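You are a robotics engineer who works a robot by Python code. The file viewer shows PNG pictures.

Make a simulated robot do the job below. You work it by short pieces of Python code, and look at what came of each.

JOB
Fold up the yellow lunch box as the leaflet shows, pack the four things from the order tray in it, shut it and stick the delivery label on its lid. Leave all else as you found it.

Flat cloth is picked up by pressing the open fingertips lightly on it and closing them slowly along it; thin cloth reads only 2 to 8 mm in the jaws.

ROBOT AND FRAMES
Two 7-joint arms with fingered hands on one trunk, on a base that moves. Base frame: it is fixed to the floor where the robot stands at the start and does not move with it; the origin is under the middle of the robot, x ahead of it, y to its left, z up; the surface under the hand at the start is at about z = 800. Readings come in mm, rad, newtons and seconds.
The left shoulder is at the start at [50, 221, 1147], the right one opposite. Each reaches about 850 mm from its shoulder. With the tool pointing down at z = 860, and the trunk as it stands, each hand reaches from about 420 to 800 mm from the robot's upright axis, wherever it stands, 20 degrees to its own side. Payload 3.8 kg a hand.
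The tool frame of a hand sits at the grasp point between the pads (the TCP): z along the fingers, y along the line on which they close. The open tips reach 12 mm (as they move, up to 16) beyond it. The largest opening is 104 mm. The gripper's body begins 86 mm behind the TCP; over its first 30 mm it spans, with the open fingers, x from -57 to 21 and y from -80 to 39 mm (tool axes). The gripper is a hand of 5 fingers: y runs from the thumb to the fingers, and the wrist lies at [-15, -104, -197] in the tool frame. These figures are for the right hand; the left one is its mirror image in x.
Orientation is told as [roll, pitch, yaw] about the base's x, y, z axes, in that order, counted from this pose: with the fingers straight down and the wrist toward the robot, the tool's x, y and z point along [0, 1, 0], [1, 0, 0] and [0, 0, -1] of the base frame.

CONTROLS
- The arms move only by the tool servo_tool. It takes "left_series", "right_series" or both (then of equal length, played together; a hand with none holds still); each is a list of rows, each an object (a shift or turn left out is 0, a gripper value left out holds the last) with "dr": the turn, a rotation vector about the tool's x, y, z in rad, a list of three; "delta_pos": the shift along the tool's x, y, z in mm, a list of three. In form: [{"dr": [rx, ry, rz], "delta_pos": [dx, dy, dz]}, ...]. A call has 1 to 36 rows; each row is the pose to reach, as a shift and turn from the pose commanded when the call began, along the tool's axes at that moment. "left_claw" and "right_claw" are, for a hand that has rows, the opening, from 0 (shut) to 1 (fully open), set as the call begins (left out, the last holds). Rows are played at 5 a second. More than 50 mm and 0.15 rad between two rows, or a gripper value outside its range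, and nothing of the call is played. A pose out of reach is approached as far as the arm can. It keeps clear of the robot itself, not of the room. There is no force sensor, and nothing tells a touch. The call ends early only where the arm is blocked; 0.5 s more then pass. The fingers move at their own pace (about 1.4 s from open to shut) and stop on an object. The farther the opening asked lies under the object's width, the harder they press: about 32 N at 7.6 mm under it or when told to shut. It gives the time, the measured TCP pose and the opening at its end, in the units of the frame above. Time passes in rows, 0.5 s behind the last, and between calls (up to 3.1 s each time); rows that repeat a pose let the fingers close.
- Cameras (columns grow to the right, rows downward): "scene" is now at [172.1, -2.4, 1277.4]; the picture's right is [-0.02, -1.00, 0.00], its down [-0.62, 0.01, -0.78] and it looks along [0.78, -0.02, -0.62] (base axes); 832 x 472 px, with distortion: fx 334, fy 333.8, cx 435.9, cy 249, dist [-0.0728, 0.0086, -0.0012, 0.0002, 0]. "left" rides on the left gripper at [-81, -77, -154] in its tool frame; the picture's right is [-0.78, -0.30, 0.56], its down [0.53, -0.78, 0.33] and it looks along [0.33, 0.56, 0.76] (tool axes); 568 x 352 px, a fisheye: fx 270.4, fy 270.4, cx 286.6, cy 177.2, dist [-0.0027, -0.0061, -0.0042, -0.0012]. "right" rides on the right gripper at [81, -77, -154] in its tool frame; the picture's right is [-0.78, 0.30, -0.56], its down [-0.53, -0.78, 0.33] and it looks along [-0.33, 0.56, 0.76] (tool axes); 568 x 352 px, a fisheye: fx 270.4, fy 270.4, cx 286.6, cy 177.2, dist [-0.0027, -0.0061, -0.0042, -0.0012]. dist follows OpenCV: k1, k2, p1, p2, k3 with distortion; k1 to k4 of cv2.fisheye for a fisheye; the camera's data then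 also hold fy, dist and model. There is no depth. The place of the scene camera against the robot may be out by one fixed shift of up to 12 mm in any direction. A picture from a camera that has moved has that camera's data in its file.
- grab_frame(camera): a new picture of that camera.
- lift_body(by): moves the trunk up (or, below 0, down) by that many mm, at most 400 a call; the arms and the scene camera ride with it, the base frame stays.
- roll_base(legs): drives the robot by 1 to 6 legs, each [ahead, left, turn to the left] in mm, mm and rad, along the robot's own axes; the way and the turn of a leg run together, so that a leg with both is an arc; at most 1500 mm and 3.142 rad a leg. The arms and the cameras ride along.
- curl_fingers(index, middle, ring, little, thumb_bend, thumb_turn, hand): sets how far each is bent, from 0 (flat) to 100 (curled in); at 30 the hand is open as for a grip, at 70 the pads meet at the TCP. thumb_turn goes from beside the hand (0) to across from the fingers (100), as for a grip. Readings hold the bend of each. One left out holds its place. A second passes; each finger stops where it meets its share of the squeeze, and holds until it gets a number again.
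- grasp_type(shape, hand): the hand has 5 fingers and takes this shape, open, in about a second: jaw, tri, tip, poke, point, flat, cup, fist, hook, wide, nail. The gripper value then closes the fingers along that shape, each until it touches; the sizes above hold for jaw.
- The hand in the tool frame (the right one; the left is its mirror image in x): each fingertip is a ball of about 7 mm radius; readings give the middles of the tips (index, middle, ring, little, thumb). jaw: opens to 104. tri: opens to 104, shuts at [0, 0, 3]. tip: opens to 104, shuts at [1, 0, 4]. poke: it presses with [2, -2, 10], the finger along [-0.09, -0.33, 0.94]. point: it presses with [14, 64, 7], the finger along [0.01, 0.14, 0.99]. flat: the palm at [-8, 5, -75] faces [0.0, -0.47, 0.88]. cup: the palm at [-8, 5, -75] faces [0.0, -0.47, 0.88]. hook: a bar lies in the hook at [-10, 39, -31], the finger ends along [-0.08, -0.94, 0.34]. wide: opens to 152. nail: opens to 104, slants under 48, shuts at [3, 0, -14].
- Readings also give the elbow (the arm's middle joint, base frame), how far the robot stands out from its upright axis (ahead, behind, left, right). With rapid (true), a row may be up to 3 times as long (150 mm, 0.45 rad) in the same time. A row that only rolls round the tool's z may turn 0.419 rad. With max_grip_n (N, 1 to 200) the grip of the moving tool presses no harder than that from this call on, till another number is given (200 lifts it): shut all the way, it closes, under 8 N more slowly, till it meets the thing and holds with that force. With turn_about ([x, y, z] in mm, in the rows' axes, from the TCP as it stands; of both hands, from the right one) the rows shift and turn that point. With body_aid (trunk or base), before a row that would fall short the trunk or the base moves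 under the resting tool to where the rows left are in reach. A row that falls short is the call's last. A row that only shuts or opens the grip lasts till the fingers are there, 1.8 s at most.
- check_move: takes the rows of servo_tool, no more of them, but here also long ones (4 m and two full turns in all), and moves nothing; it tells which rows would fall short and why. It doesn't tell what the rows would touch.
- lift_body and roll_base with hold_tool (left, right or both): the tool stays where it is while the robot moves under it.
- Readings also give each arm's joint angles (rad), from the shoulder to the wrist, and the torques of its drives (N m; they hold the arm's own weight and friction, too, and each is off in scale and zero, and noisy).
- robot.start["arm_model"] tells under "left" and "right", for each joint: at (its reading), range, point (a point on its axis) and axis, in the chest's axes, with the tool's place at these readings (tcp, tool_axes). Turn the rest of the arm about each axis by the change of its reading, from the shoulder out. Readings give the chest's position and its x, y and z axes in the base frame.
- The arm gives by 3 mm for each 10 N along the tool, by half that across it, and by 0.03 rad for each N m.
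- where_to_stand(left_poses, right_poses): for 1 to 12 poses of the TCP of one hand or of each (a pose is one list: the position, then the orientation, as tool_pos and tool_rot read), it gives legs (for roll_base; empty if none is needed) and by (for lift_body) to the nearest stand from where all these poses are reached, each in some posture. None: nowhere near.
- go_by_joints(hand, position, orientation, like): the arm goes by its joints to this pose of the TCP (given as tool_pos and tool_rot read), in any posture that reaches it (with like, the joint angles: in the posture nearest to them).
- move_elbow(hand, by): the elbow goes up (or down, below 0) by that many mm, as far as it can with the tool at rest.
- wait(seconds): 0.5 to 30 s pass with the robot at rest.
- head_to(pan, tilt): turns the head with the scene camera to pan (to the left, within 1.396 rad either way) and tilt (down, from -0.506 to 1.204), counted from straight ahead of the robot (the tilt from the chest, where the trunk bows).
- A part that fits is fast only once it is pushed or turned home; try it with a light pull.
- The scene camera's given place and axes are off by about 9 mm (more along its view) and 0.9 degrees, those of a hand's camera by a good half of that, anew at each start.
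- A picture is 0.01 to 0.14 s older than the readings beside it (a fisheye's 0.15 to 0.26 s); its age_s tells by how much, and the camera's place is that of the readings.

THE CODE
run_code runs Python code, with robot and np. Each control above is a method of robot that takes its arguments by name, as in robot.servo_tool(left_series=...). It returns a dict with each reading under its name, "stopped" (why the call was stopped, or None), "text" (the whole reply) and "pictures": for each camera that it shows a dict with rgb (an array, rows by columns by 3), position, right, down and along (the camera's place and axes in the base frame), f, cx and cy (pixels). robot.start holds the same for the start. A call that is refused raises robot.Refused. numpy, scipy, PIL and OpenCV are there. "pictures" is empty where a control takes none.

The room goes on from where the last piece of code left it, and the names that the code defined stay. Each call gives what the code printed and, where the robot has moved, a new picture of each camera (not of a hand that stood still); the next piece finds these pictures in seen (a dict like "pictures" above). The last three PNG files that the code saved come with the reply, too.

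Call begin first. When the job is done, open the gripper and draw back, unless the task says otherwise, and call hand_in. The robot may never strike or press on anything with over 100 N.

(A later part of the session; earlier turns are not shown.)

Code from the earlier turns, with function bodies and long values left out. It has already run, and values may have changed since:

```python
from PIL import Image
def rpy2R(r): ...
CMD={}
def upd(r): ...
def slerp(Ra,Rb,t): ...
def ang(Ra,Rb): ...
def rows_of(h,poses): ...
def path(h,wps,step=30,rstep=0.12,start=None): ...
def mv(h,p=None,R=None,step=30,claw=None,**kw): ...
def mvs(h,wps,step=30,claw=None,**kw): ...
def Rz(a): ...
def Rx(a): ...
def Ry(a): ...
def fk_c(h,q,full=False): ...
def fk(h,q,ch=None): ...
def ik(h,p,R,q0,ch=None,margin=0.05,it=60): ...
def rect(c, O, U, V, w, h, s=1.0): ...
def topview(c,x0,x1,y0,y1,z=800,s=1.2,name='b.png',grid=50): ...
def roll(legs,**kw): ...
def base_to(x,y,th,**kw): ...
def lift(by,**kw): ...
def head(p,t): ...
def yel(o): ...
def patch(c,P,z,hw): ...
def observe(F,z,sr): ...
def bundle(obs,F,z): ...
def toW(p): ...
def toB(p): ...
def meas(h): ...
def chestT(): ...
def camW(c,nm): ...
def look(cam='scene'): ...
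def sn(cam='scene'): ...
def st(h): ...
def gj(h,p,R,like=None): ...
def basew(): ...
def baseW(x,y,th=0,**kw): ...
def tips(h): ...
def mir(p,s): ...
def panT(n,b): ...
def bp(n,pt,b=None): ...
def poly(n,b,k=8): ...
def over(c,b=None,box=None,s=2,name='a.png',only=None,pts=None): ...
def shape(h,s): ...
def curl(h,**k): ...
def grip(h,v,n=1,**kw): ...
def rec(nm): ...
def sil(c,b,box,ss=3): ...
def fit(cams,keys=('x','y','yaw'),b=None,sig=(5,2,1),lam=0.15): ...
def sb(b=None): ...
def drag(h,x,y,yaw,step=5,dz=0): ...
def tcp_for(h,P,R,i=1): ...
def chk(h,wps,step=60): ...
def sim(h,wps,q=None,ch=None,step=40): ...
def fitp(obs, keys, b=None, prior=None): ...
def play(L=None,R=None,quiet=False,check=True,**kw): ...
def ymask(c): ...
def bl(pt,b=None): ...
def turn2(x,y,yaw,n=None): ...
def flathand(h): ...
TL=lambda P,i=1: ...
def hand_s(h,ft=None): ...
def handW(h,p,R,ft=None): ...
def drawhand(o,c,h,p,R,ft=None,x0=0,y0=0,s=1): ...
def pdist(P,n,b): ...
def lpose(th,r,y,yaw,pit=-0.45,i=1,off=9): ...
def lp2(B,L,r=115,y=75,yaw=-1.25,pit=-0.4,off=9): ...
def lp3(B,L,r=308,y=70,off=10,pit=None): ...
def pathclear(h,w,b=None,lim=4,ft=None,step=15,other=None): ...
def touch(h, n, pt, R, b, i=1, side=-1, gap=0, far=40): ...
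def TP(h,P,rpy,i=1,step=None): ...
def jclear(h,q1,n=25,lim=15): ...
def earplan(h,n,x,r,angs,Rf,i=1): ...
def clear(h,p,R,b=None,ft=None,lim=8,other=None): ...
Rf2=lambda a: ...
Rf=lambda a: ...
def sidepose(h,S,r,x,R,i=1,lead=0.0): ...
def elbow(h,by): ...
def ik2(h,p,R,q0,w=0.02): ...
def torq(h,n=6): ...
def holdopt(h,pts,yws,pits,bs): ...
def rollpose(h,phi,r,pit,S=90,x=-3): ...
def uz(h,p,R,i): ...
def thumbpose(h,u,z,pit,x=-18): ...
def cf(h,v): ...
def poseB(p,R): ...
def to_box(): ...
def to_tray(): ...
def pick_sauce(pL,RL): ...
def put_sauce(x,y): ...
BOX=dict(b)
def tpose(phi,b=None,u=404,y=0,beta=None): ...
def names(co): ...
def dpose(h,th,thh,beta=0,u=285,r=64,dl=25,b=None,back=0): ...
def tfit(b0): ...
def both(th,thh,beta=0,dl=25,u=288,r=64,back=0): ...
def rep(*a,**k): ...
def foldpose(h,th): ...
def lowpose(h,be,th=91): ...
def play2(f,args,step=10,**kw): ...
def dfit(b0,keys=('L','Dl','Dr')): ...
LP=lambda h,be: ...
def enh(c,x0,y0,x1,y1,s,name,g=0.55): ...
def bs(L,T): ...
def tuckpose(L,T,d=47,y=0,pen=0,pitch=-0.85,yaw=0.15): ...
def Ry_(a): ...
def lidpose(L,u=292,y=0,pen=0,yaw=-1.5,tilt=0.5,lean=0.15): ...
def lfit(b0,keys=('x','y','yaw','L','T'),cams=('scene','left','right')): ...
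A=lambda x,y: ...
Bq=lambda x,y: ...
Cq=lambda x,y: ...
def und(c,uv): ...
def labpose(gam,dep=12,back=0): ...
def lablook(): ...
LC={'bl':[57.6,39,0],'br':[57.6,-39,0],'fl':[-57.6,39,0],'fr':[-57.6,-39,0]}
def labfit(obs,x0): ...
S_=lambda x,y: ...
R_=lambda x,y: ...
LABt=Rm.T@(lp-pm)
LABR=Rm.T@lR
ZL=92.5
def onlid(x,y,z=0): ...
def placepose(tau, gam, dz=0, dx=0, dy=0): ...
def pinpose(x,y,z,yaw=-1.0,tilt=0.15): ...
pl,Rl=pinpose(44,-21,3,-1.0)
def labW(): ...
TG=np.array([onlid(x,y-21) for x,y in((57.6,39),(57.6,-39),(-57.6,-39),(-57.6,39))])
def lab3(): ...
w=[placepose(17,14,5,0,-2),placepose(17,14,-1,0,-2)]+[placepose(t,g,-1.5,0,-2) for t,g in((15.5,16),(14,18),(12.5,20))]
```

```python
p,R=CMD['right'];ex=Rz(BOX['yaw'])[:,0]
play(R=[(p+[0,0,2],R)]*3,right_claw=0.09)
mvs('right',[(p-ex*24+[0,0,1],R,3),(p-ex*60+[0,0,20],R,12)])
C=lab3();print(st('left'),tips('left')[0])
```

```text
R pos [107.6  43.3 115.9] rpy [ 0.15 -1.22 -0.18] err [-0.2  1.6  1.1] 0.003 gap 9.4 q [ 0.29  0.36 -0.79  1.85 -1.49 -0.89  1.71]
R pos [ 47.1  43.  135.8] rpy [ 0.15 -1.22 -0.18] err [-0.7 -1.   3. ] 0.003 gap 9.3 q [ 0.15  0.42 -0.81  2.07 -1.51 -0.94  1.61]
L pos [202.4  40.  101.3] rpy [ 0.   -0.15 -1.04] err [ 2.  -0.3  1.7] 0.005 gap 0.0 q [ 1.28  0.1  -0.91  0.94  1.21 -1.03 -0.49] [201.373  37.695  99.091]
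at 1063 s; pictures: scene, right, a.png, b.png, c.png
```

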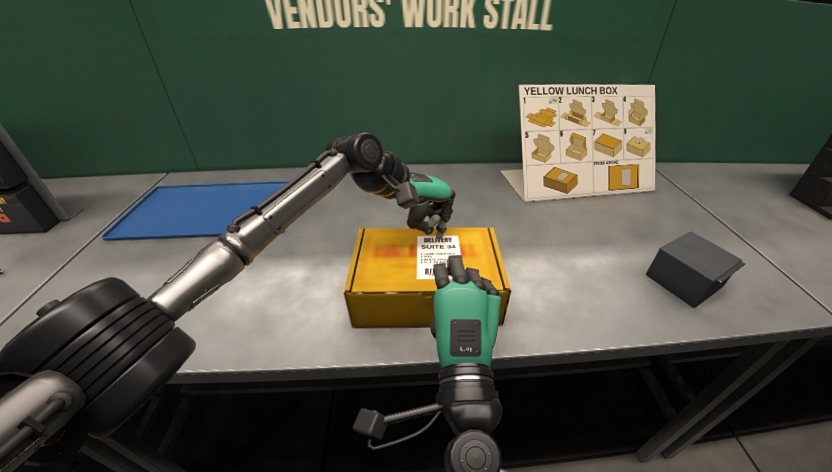

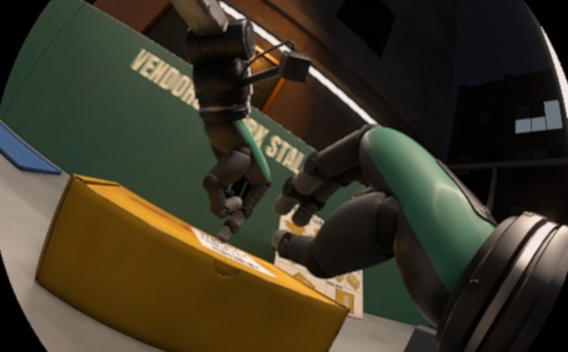

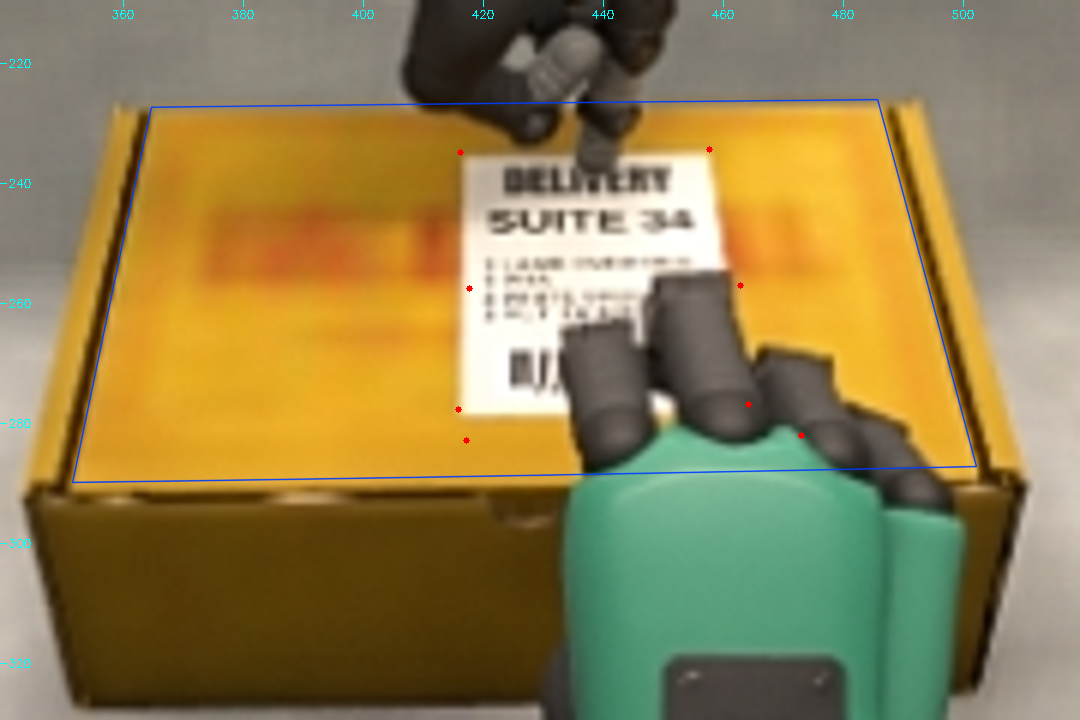

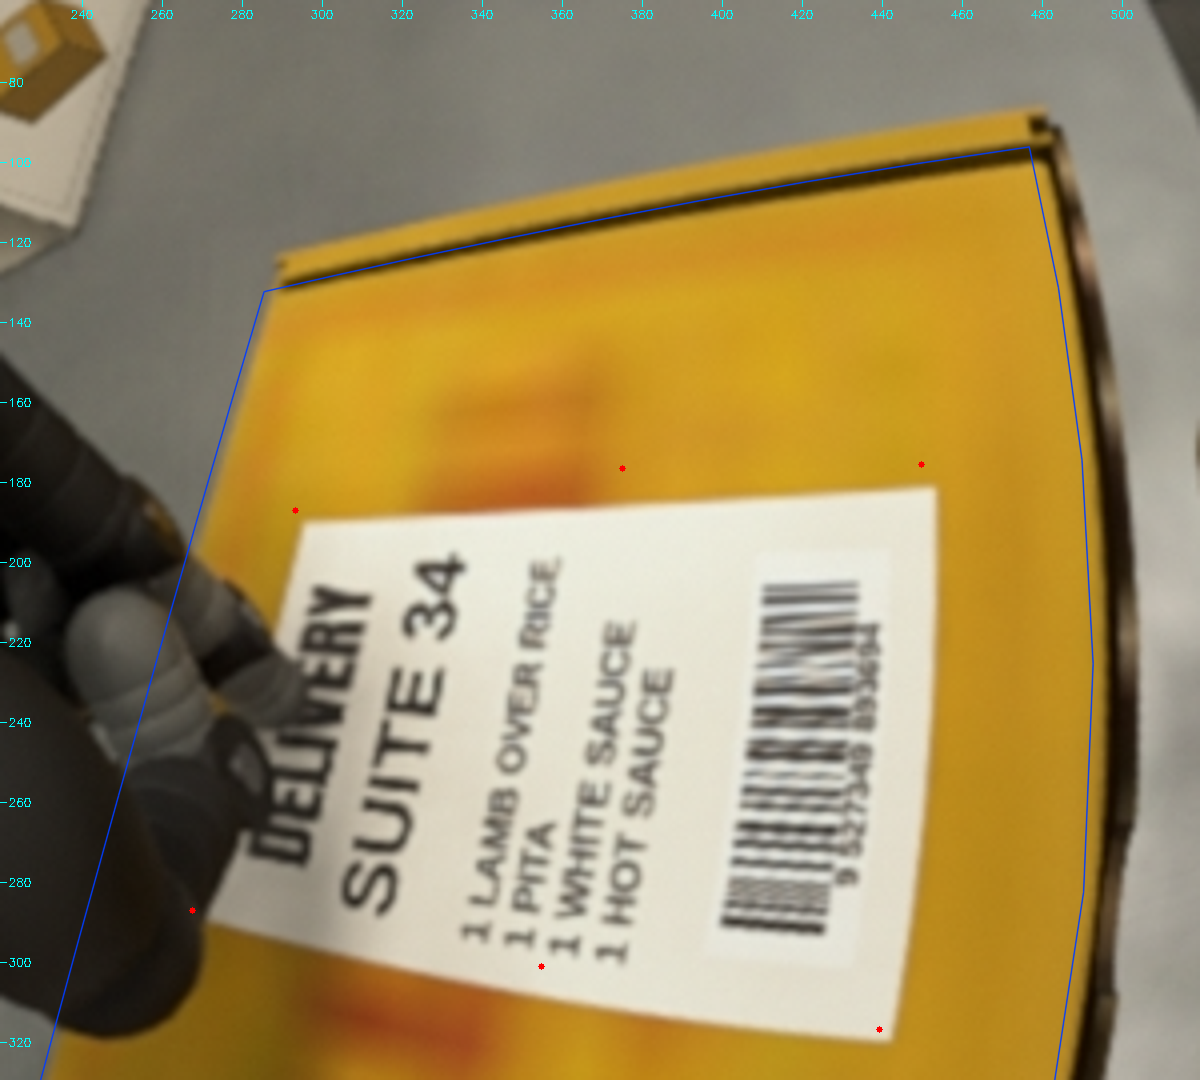

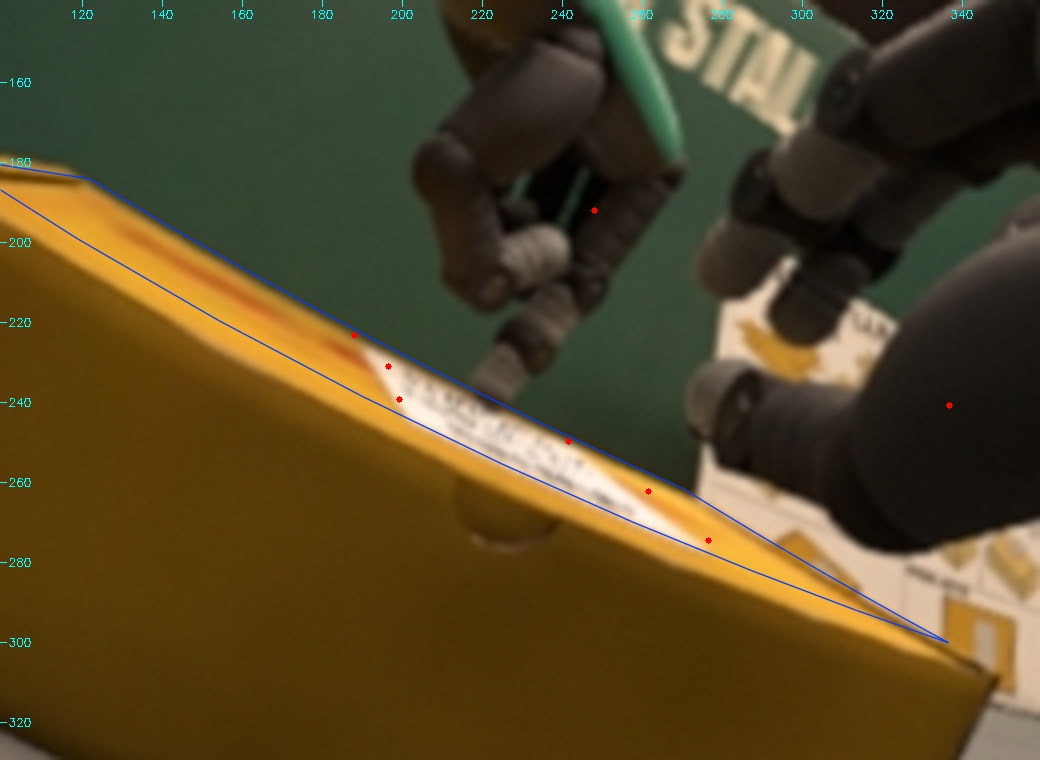

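```python
FT0=np.array([-2.7,-0.1,3.0])
def pinpose(x,y,z,yaw=-1.0,tilt=0.15):
    R=Rz(BOX['yaw'])@rpy2R([0,-tilt,yaw]);return onlid(x,y,z+7)-R@FT0,R
def press(x,y,zs,hold=4,up=True):
    mvs('left',[pinpose(x,y,10),pinpose(x,y,2)+(4,)],step=15,quiet=True)
    for z in zs:
        play(L=path('left',[pinpose(x,y,z)],2),quiet=True);t=tips('left')[0]
        print((x,y,z),t.round(1),'held back',(t[2]-(ZL+z+7)).round(1))
        if t[2]<95.5: print('lid yields');break
    play(L=[CMD['left']]*hold,quiet=True)
    if up: mvs('left',[pinpose(x,y,10)],step=4,quiet=True)
play(L=path('left',[pinpose(45,-21,-5.5)],1.5)+[pinpose(45,-21,-5.5)]*5);print(tips('left')[0])
mvs('left',[pinpose(45,-21,10)],step=4,quiet=True)
press(20,-21,(-3,-5.5))
press(0,-21,(-2,-4,-5.5))
C=lab3()
```

```text
L pos [201.2  39.2  99.6] rpy [ 0.   -0.15 -1.04] err [ 1.  -1.3  2.6] 0.005 gap 0.0 q [ 1.28  0.1  -0.91  0.94  1.21 -1.02 -0.49]
[198.116  38.87   97.691]
(20, -21, -3) [172.9  41.   96. ] held back -0.5
(20, -21, -5.5) [173.3  41.2  95.5] held back 1.5
lid yields
(0, -21, -2) [154.6  39.8  97.4] held back -0.1
(0, -21, -4) [154.5  40.3  95.2] held back -0.3
lid yields
at 1076 s; pictures: scene, left, a.png, b.png, c.png
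```

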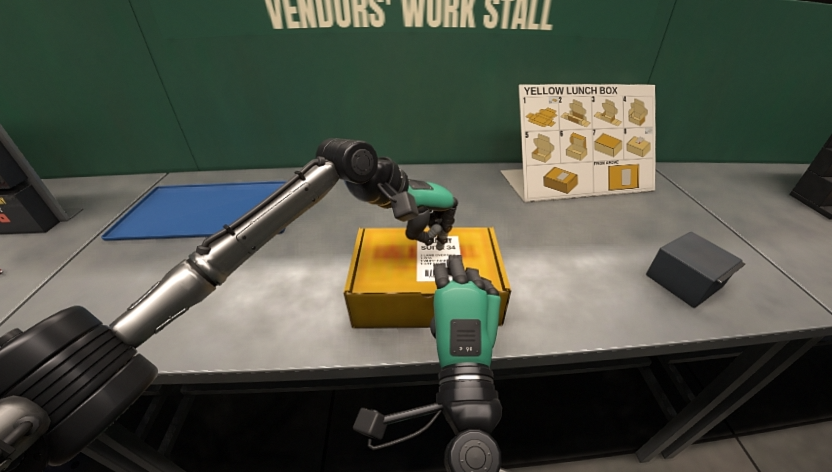

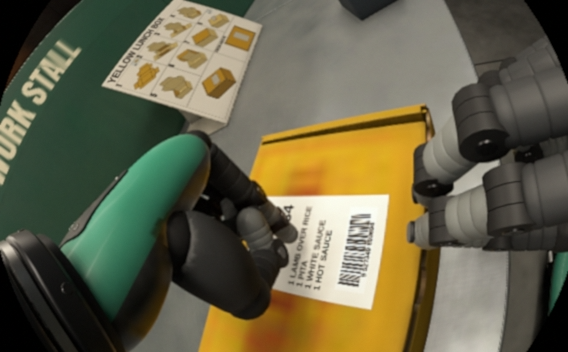

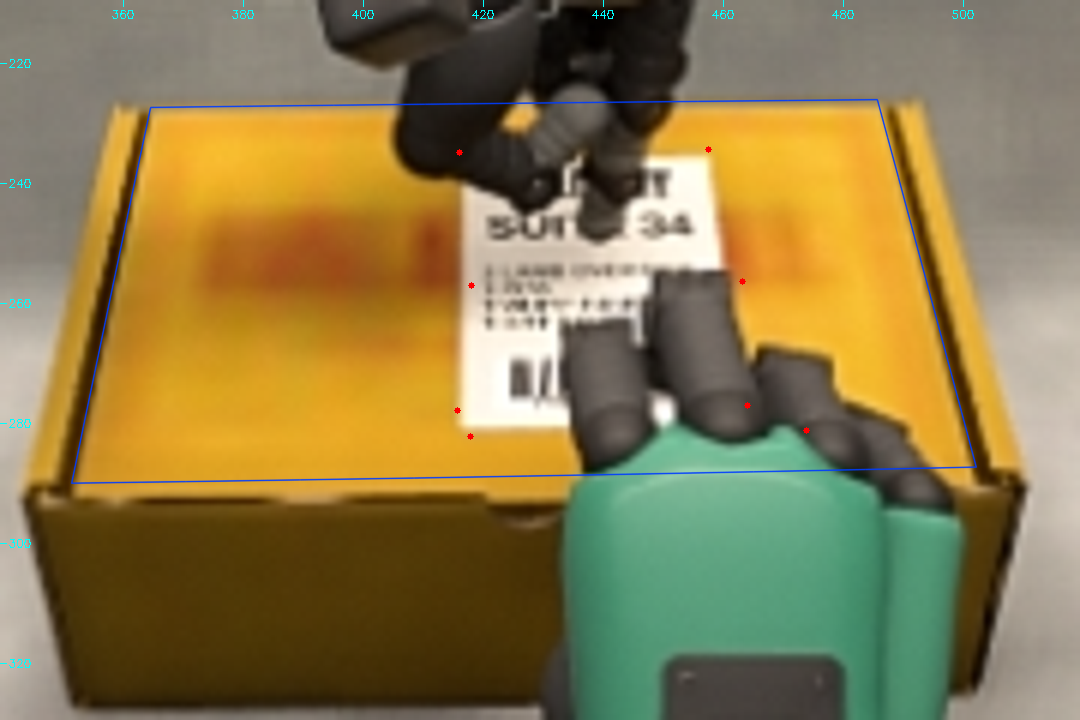

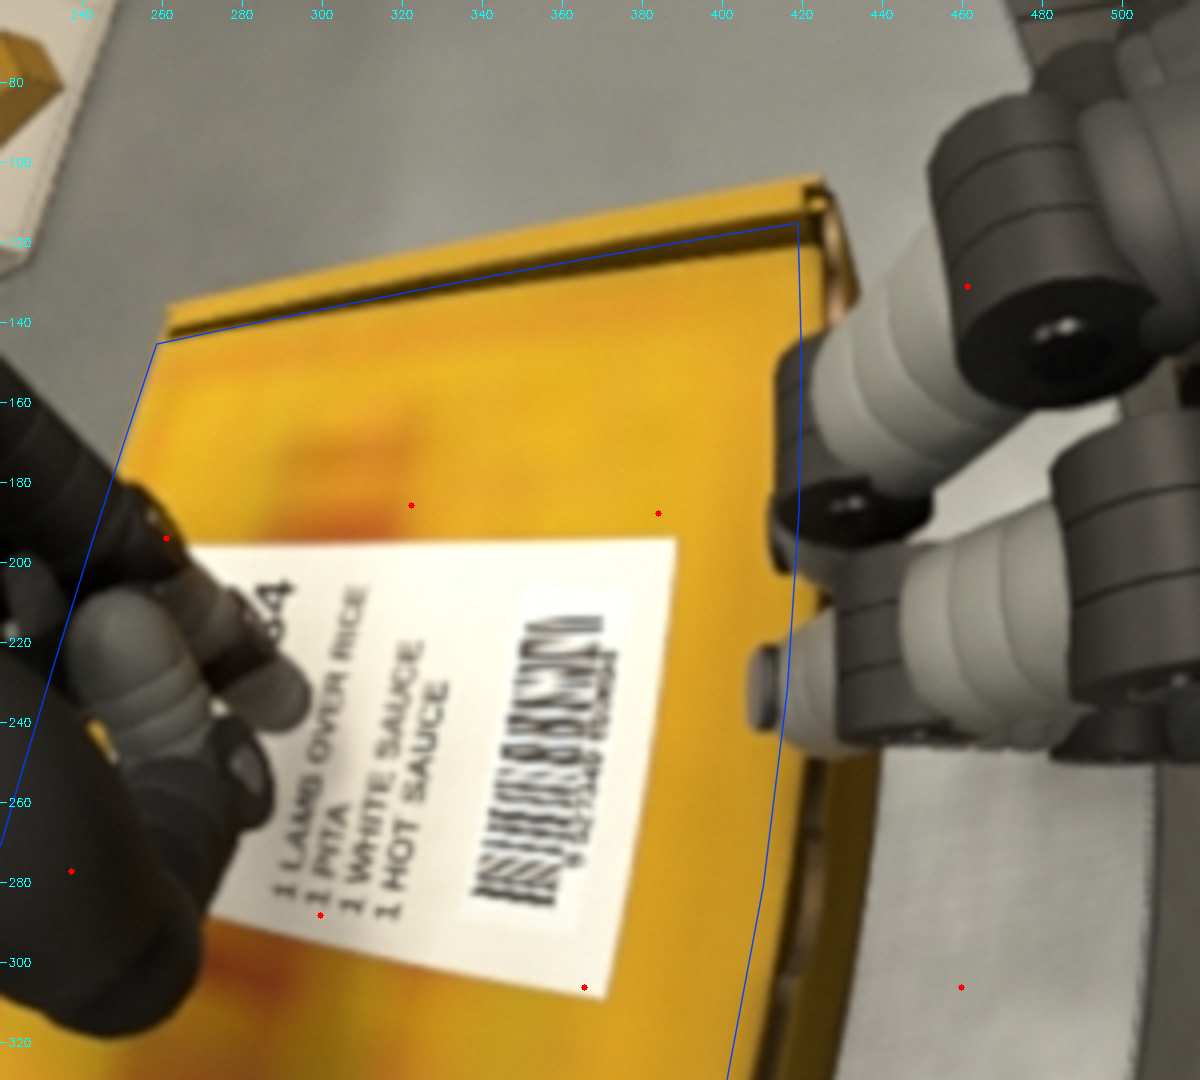

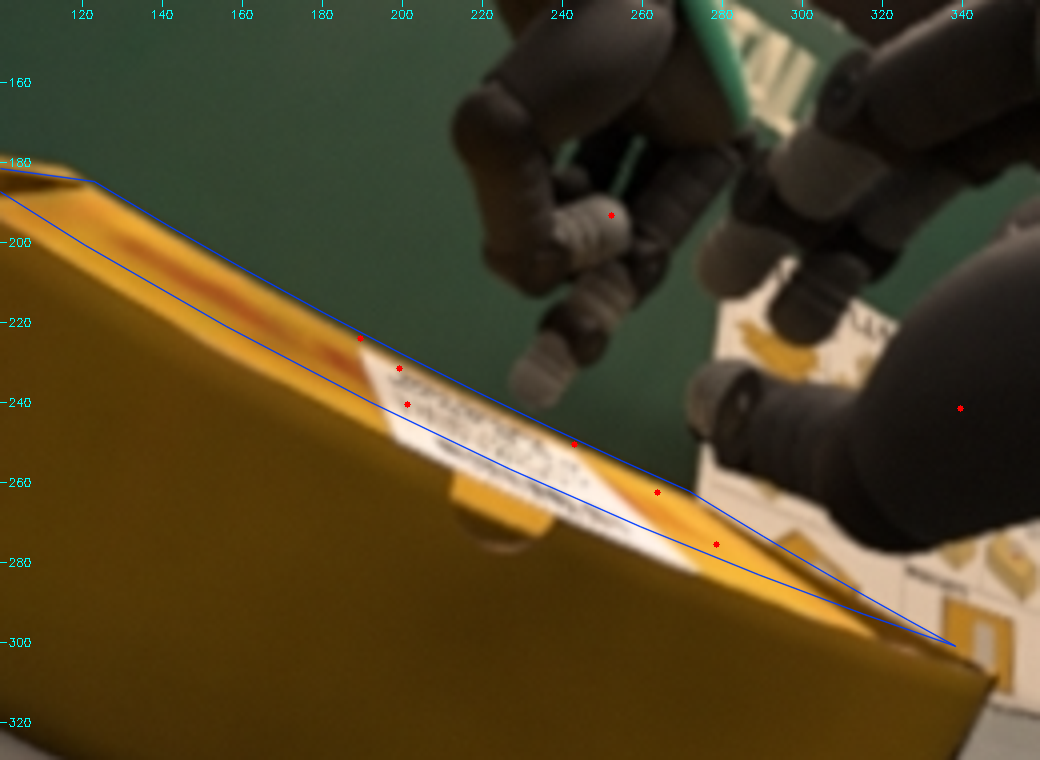

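```python
mvs('right',[(CMD['right'][0]+[-35,0,0],None)],step=15)
def press(x,y,zs,hold=5,up=True,zmin=88,fmax=4):
    mvs('left',[pinpose(x,y,8),pinpose(x,y,0)+(4,)],step=15,quiet=True)
    for z in zs:
        play(L=path('left',[pinpose(x,y,z)],2),quiet=True);t=tips('left')[0];hb=t[2]-(ZL+z+7)
        print((x,y,z),t.round(1),'held back',hb.round(1))
        if t[2]<zmin: print('lid yields');break
        if hb>fmax: break
    play(L=[CMD['left']]*hold,quiet=True)
    if up: mvs('left',[pinpose(x,y,8)],step=4,quiet=True)
press(0,-21,(-4,-6,-8,-10,-12))
C=lab3()
```

```text
R pos [ 10.8  45.4 136. ] rpy [ 0.15 -1.22 -0.18] err [-2.   1.5  3.2] 0.006 gap 9.3 q [ 0.07  0.45 -0.85  2.15 -1.57 -0.99  1.6 ]
(0, -21, -4) [155.   38.7  95.6] held back 0.1
(0, -21, -6) [154.4  40.6  94.3] held back 0.8
(0, -21, -8) [154.3  39.5  96.2] held back 4.7
at 1082 s; pictures: scene, right, left, a.png, b.png, c.png
```

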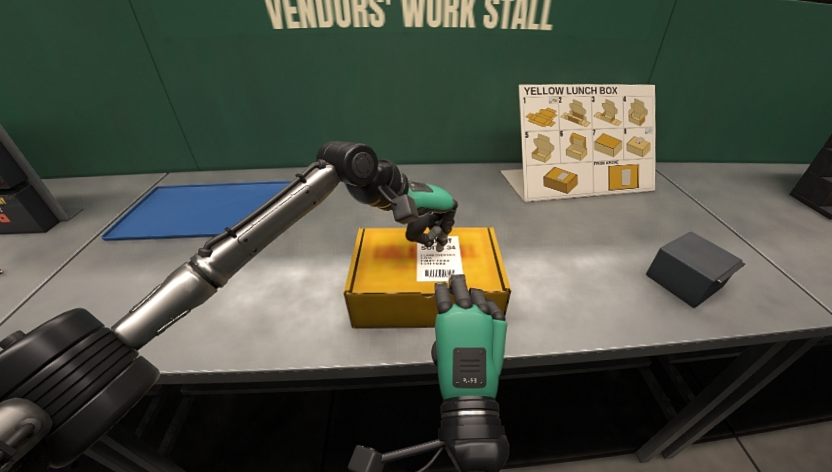

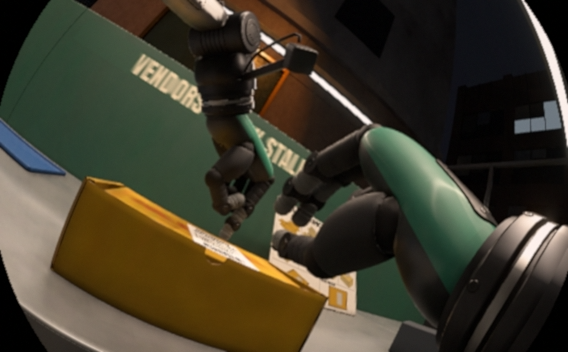

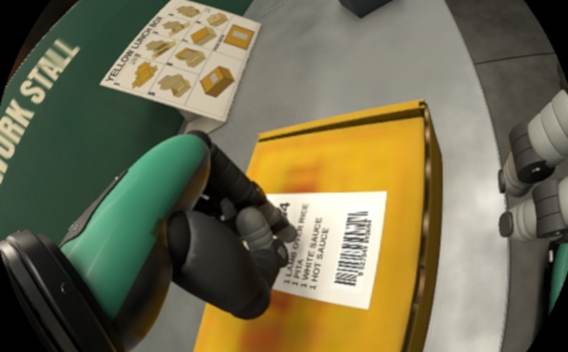

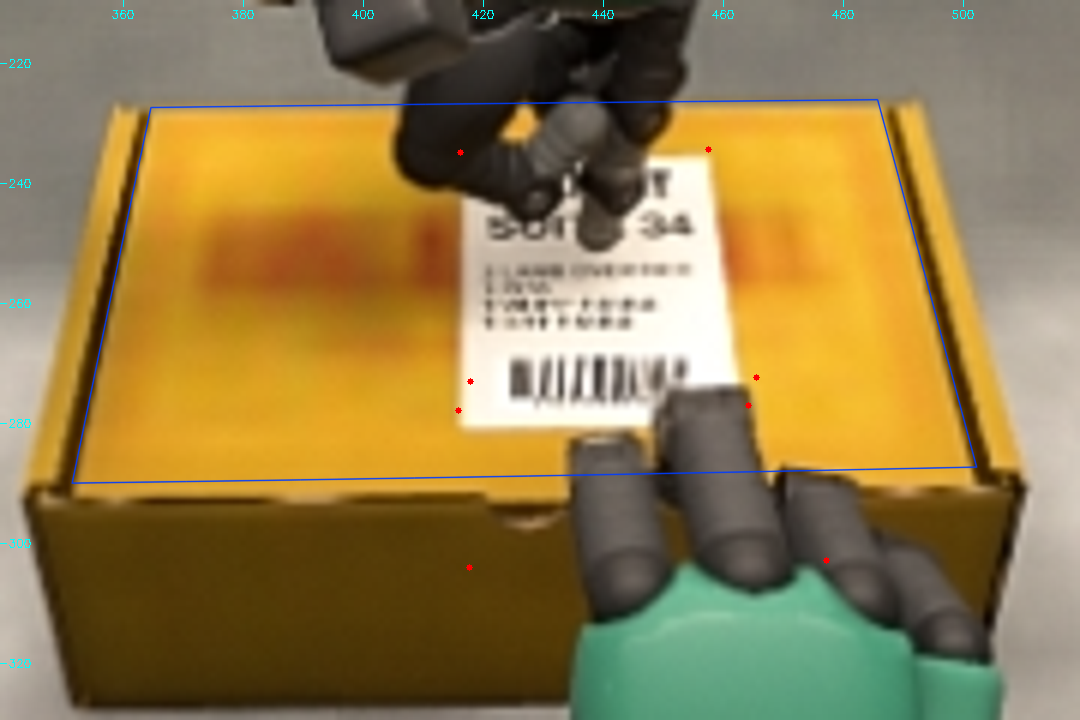

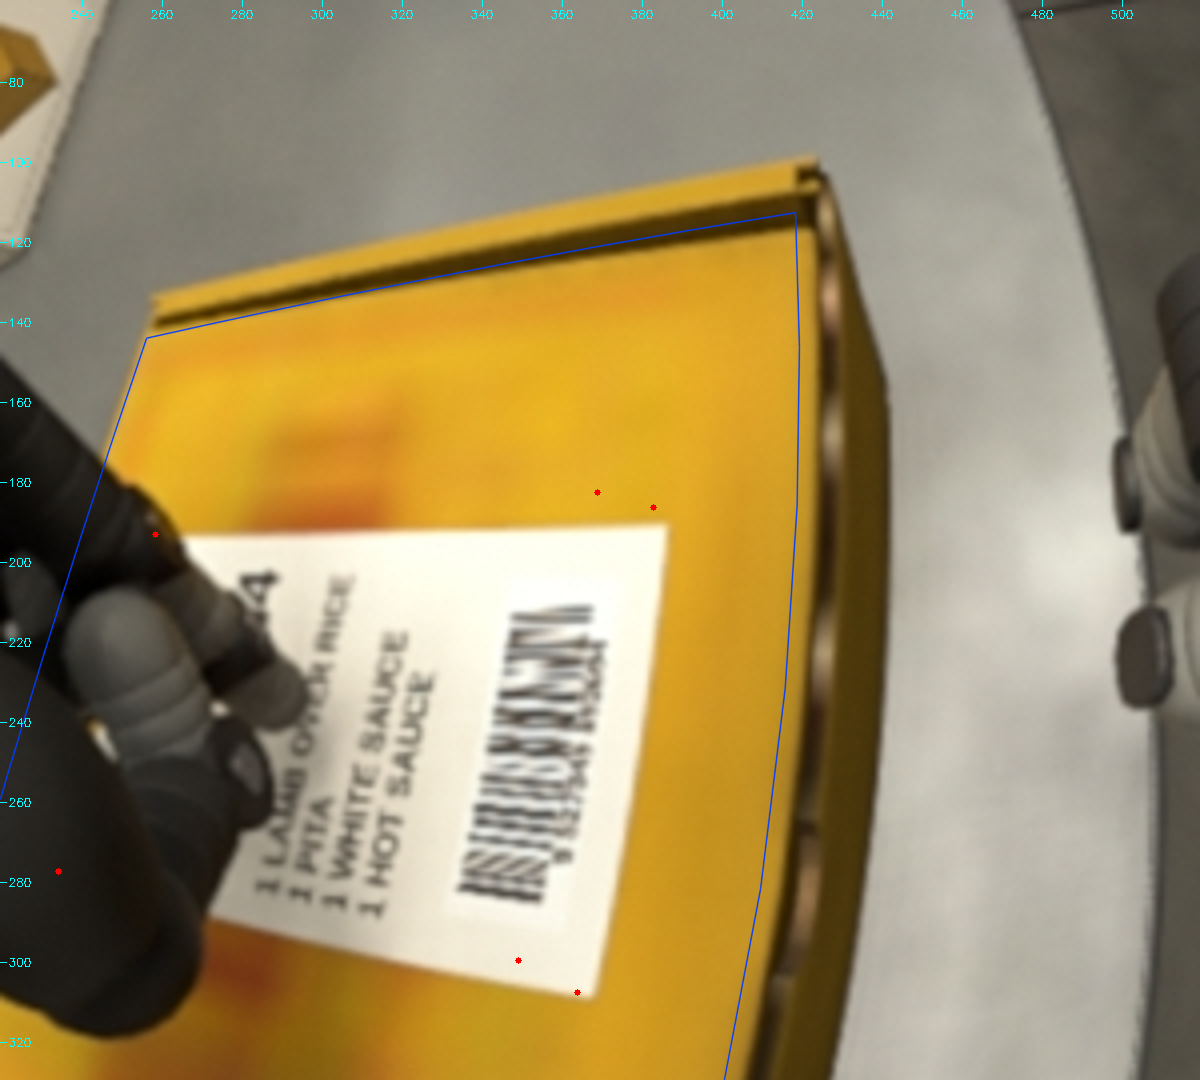

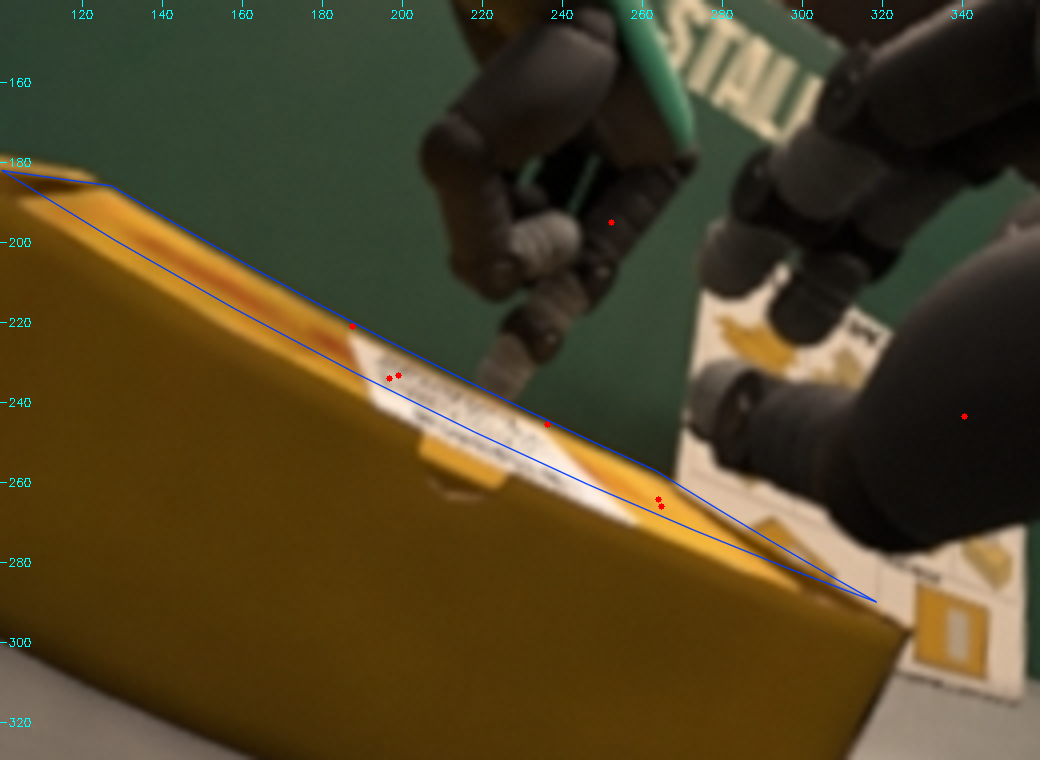

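```python
def zc(x): return -4+x*0.052
for x,y in((-42,-21),(-42,3),(-42,-45),(42,-45),(42,3)):
    press(x,y,(zc(x)-2,zc(x)-4),hold=3)
mvs('left',[pinpose(0,-21,8),pinpose(0,-21,zc(0)-2.2)+(3,)],step=15)
c1=look('scene');r1=look('right');t1=tips('left')[0]
mvs('left',[pinpose(0,-11,zc(0)-2.2)],step=2)
c2=look('scene');r2=look('right');t2=tips('left')[0];print(t1,t2)
mvs('left',[pinpose(0,-11,8)+(4,),pinpose(0,60,80)],step=20)
c3=look('scene')
im=np.concatenate([c_['rgb'][215:335,335:520] for c_ in(c1,c2,c3)],0)
Image.fromarray(im).resize((185*4,360*4),Image.BICUBIC).save('a.png')
```

```text
(-42, -21, -8.184) [112.8  41.2  94.9] held back 3.6
(-42, -21, -10.184) [112.9  41.1  94.8] held back 5.5
(-42, 3, -8.184) [112.   66.3  92.4] held back 1.0
(-42, 3, -10.184) [112.2  66.   92.3] held back 2.9
(-42, -45, -8.184) [111.4  17.3  93.8] held back 2.5
(-42, -45, -10.184) [111.4  16.4  94.1] held back 4.8
(42, -45, -3.8160000000000003) [195.3  14.6  97.5] held back 1.8
(42, -45, -5.816000000000001) [194.9  14.3  97.4] held back 3.7
(42, 3, -3.8160000000000003) [197.4  63.1  96.8] held back 1.2
(42, 3, -5.816000000000001) [197.2  62.5  97.4] held back 3.7
L pos [155.9  41.5  98.5] rpy [ 0.   -0.15 -1.04] err [ 0.8 -0.6  2.2] 0.006 gap 0.0 q [ 1.18  0.23 -0.93  1.25  1.14 -1.05 -0.32]
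L pos [156.1  51.3  97.8] rpy [ 0.   -0.15 -1.04] err [ 0.6 -0.9  1.5] 0.004 gap 0.0 q [ 1.17  0.26 -0.92  1.27  1.15 -1.06 -0.33]
[154.804  39.889  94.886] [154.042  48.931  94.511]
L pos [159.1 123.5 182.1] rpy [ 0.   -0.15 -1.04] err [ 0.9  0.4 -0.4] 0.005 gap 0.0 q [ 1.27  0.41 -0.83  1.38  1.28 -1.23 -0.34]
at 1116 s; pictures: scene, left, a.png
```

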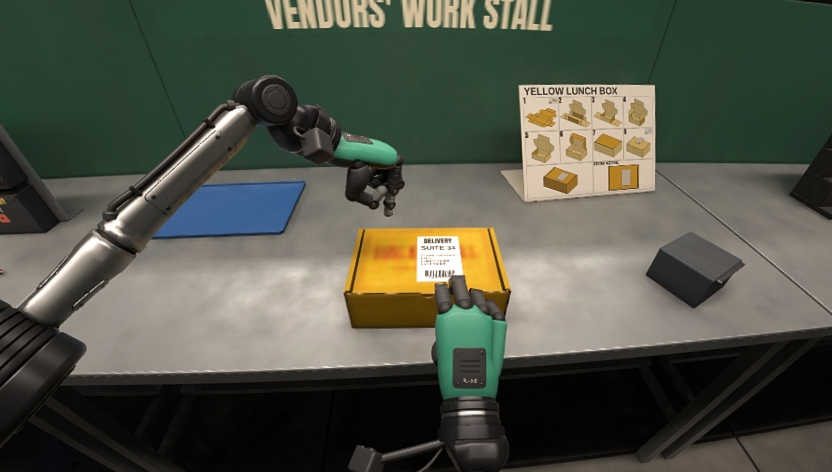

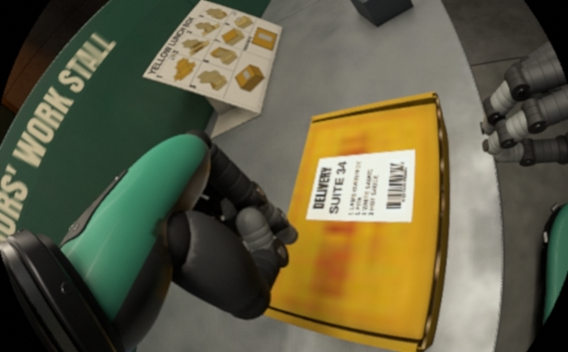

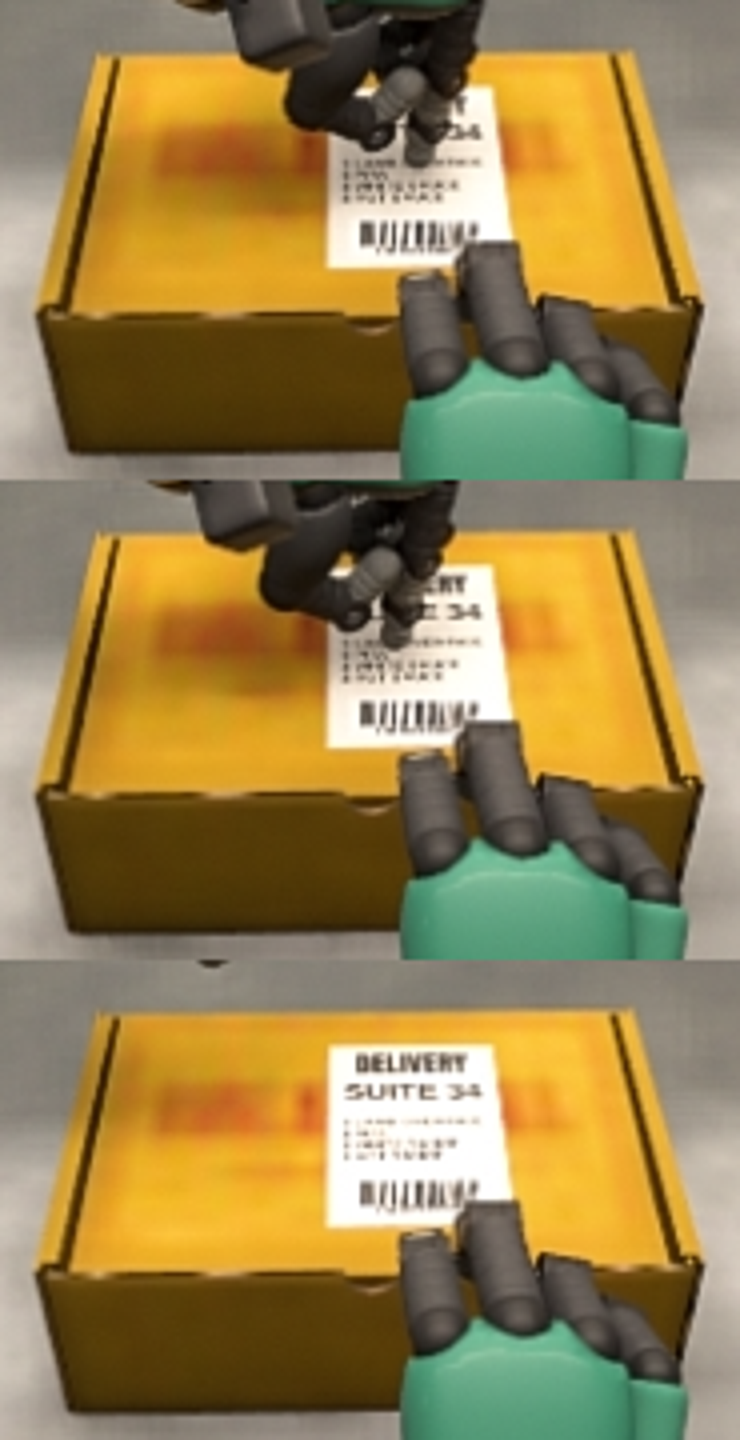

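```python
mvs('left',[(np.array([120,300,230.]),rpy2R([0,-0.2,-0.9]))],step=30)
baseW(-560,66,0)
w=[(np.array([-20,-60,200.]),rpy2R([0,-0.8,0.1])),(np.array([20,-200,240.]),rpy2R([0,-0.35,0.5]))]
print(chk('right',w),pathclear('right',w,lim=20))
mvs('right',w,step=30)
shape('left','jaw');shape('right','jaw')
play(L=[CMD['left']]*2,R=[CMD['right']]*2,left_claw=1,right_claw=1,max_grip_n=200)
head(0,0.5)
upd(robot.wait(seconds=15))
c=look('scene');cl=look('left');cr=look('right')
topview(c,30,280,-100,220,z=89,s=3,name='a.png',grid=20)
print(np.array([onlid(x,y-21) for x,y in((57.6,39),(57.6,-39),(-57.6,-39),(-57.6,39))]).round())
enh(cl,200,0,568,352,3,'b.png',0.7);enh(cr,0,0,368,352,3,'c.png',0.7)
```

```text
L pos [122.1 300.9 229.1] rpy [ 0.   -0.19 -0.9 ] err [ 2.1  0.9 -0.9] 0.007 gap 0.0 q [ 1.12  0.86 -0.58  1.65  1.49 -1.3  -0.36]
[] None [-136.5, 214.2, 0.143]
base [-556.331   64.765   -0.001]
every row is in reach [5 rows] {}
R pos [  21.1 -200.6  240.7] rpy [-0.   -0.35  0.5 ] err [ 1.1 -0.6  0.7] 0.004 gap 9.3 q [ 0.84  1.12 -0.39  1.89  1.32 -1.    0.01]
L pos [ 22.1 260.3 230.6] rpy [ 0.  -0.2 -0.9] err [ 0.6  0.6 -0.3] 0.005 gap 102.8 q [ 1.12  0.86 -0.58  1.65  1.49 -1.3  -0.36]
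R pos [  20.7 -199.1  240.3] rpy [-0.   -0.35  0.5 ] err [0.7 0.9 0.3] 0.003 gap 95.9 q [ 0.84  1.12 -0.39  1.89  1.32 -1.    0.01]
[[212.  77.  92.]
 [209.  -1.  92.]
 [ 94.   4.  92.]
 [ 97.  82.  92.]]
at 1144 s; pictures: scene, right, left, a.png, b.png, c.png
```

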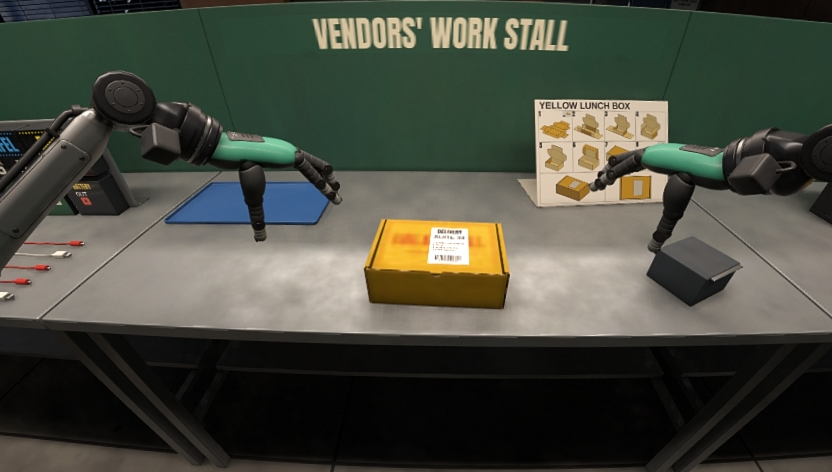

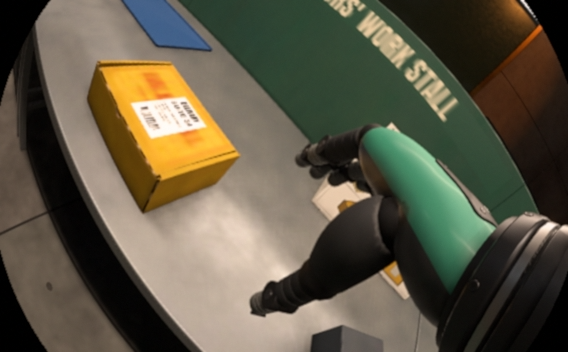

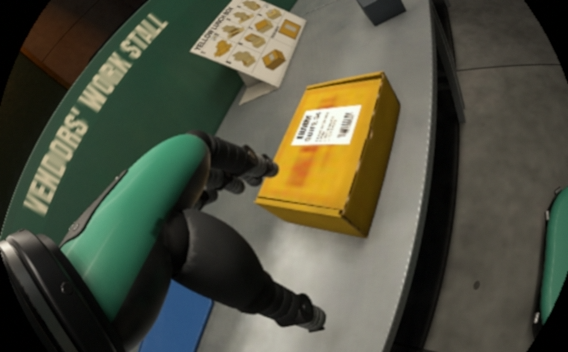

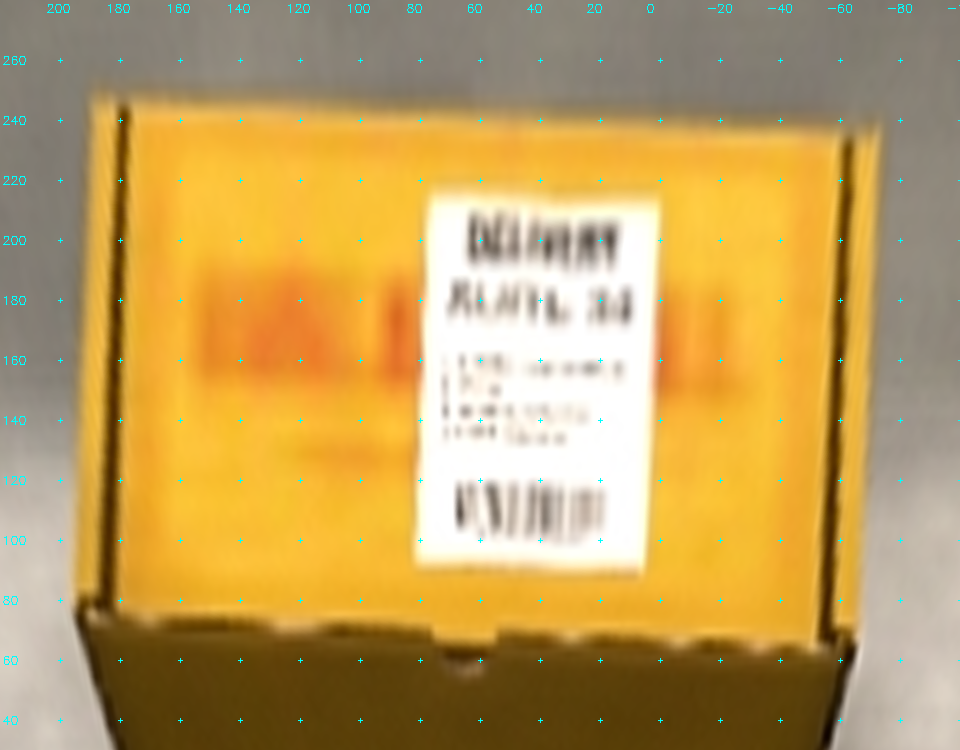

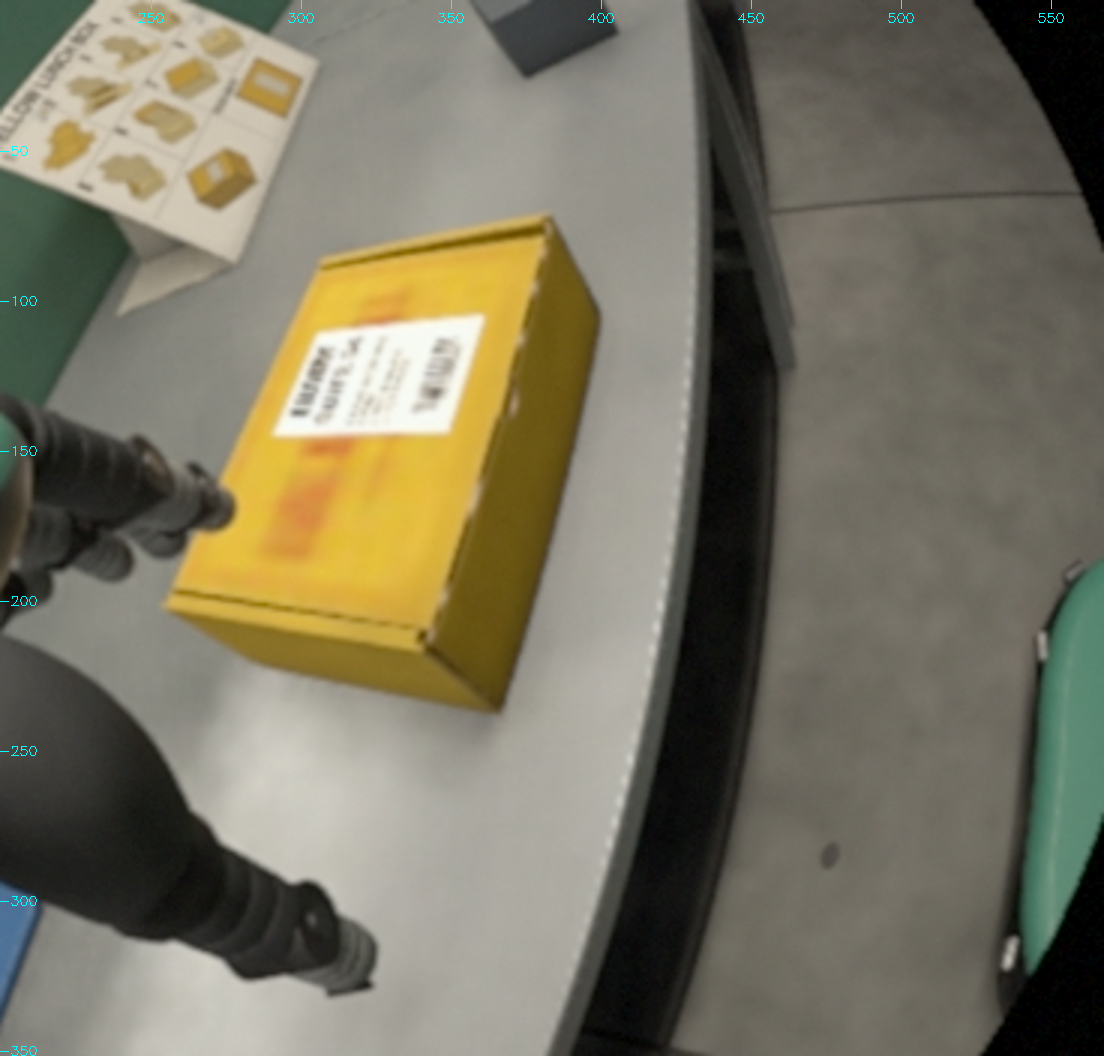

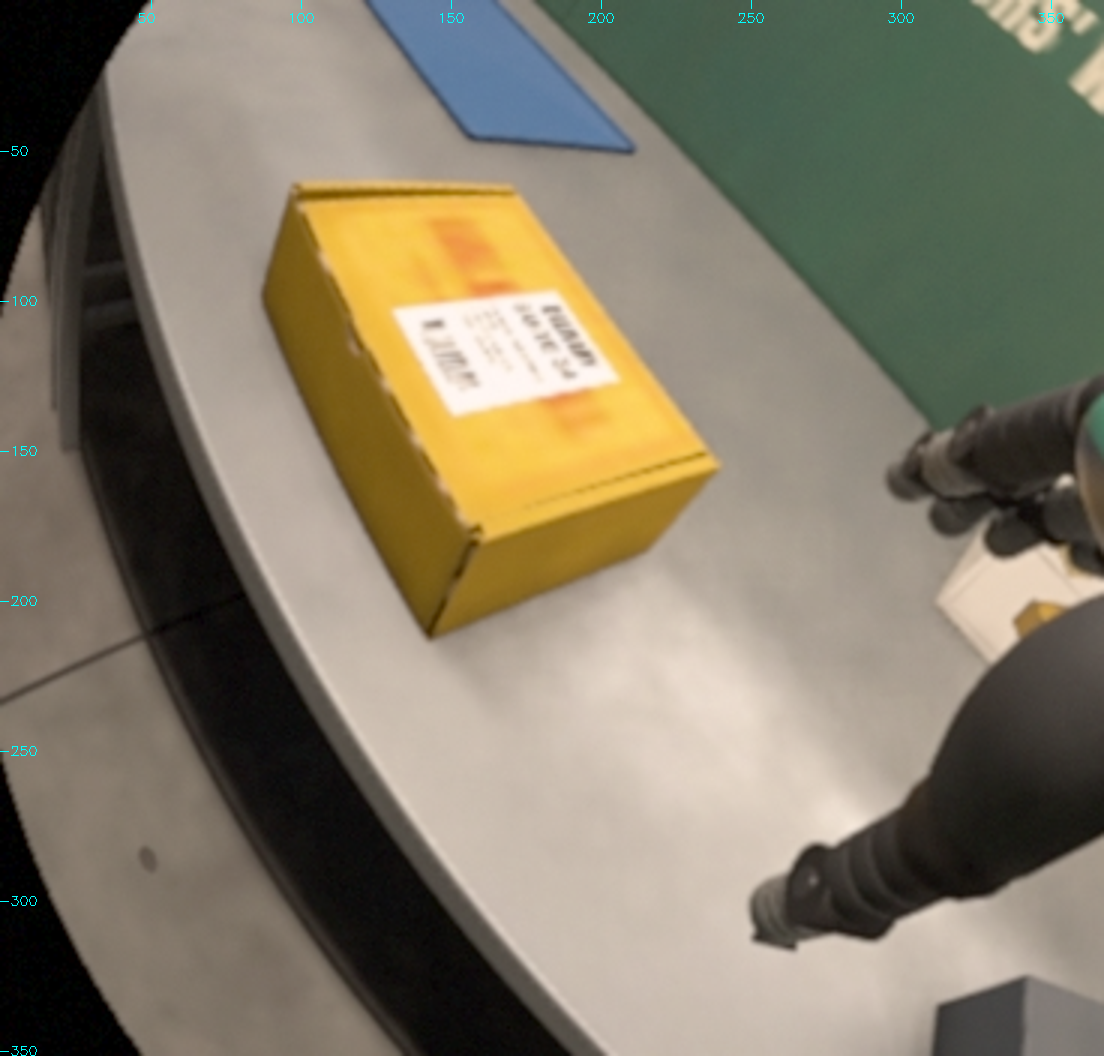

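```python
baseW(-680,66,0);head(0,0.42)
c=look('scene')
topview(c,0,720,-900,1200,z=0,s=0.7,name='a.png',grid=100)
try:
    c0=camW(robot.start['pictures']['scene'],'scene')
    topview(c0,0,720,-900,1200,z=0,s=0.7,name='b.png',grid=100)
except Exception as e: print('start picture:',repr(e))
print(st('left'));print(st('right'))
```

```text
[] None [-258.6, 196.2, 0.149]
base [-679.751   64.486    0.005]
L pos [-102.8  262.2  230.2] rpy [-0.   -0.19 -0.9 ] err [-1.1 -0.4  0.9] 0.000 gap 102.8 q [ 1.12  0.86 -0.58  1.65  1.49 -1.3  -0.36]
R pos [-103.4 -198.6  239.7] rpy [-0.   -0.35  0.5 ] err [-1.3  0.3  1.6] 0.000 gap 95.9 q [ 0.84  1.12 -0.39  1.89  1.32 -1.    0.01]
at 1149 s; pictures: scene, right, left, a.png, b.png
```

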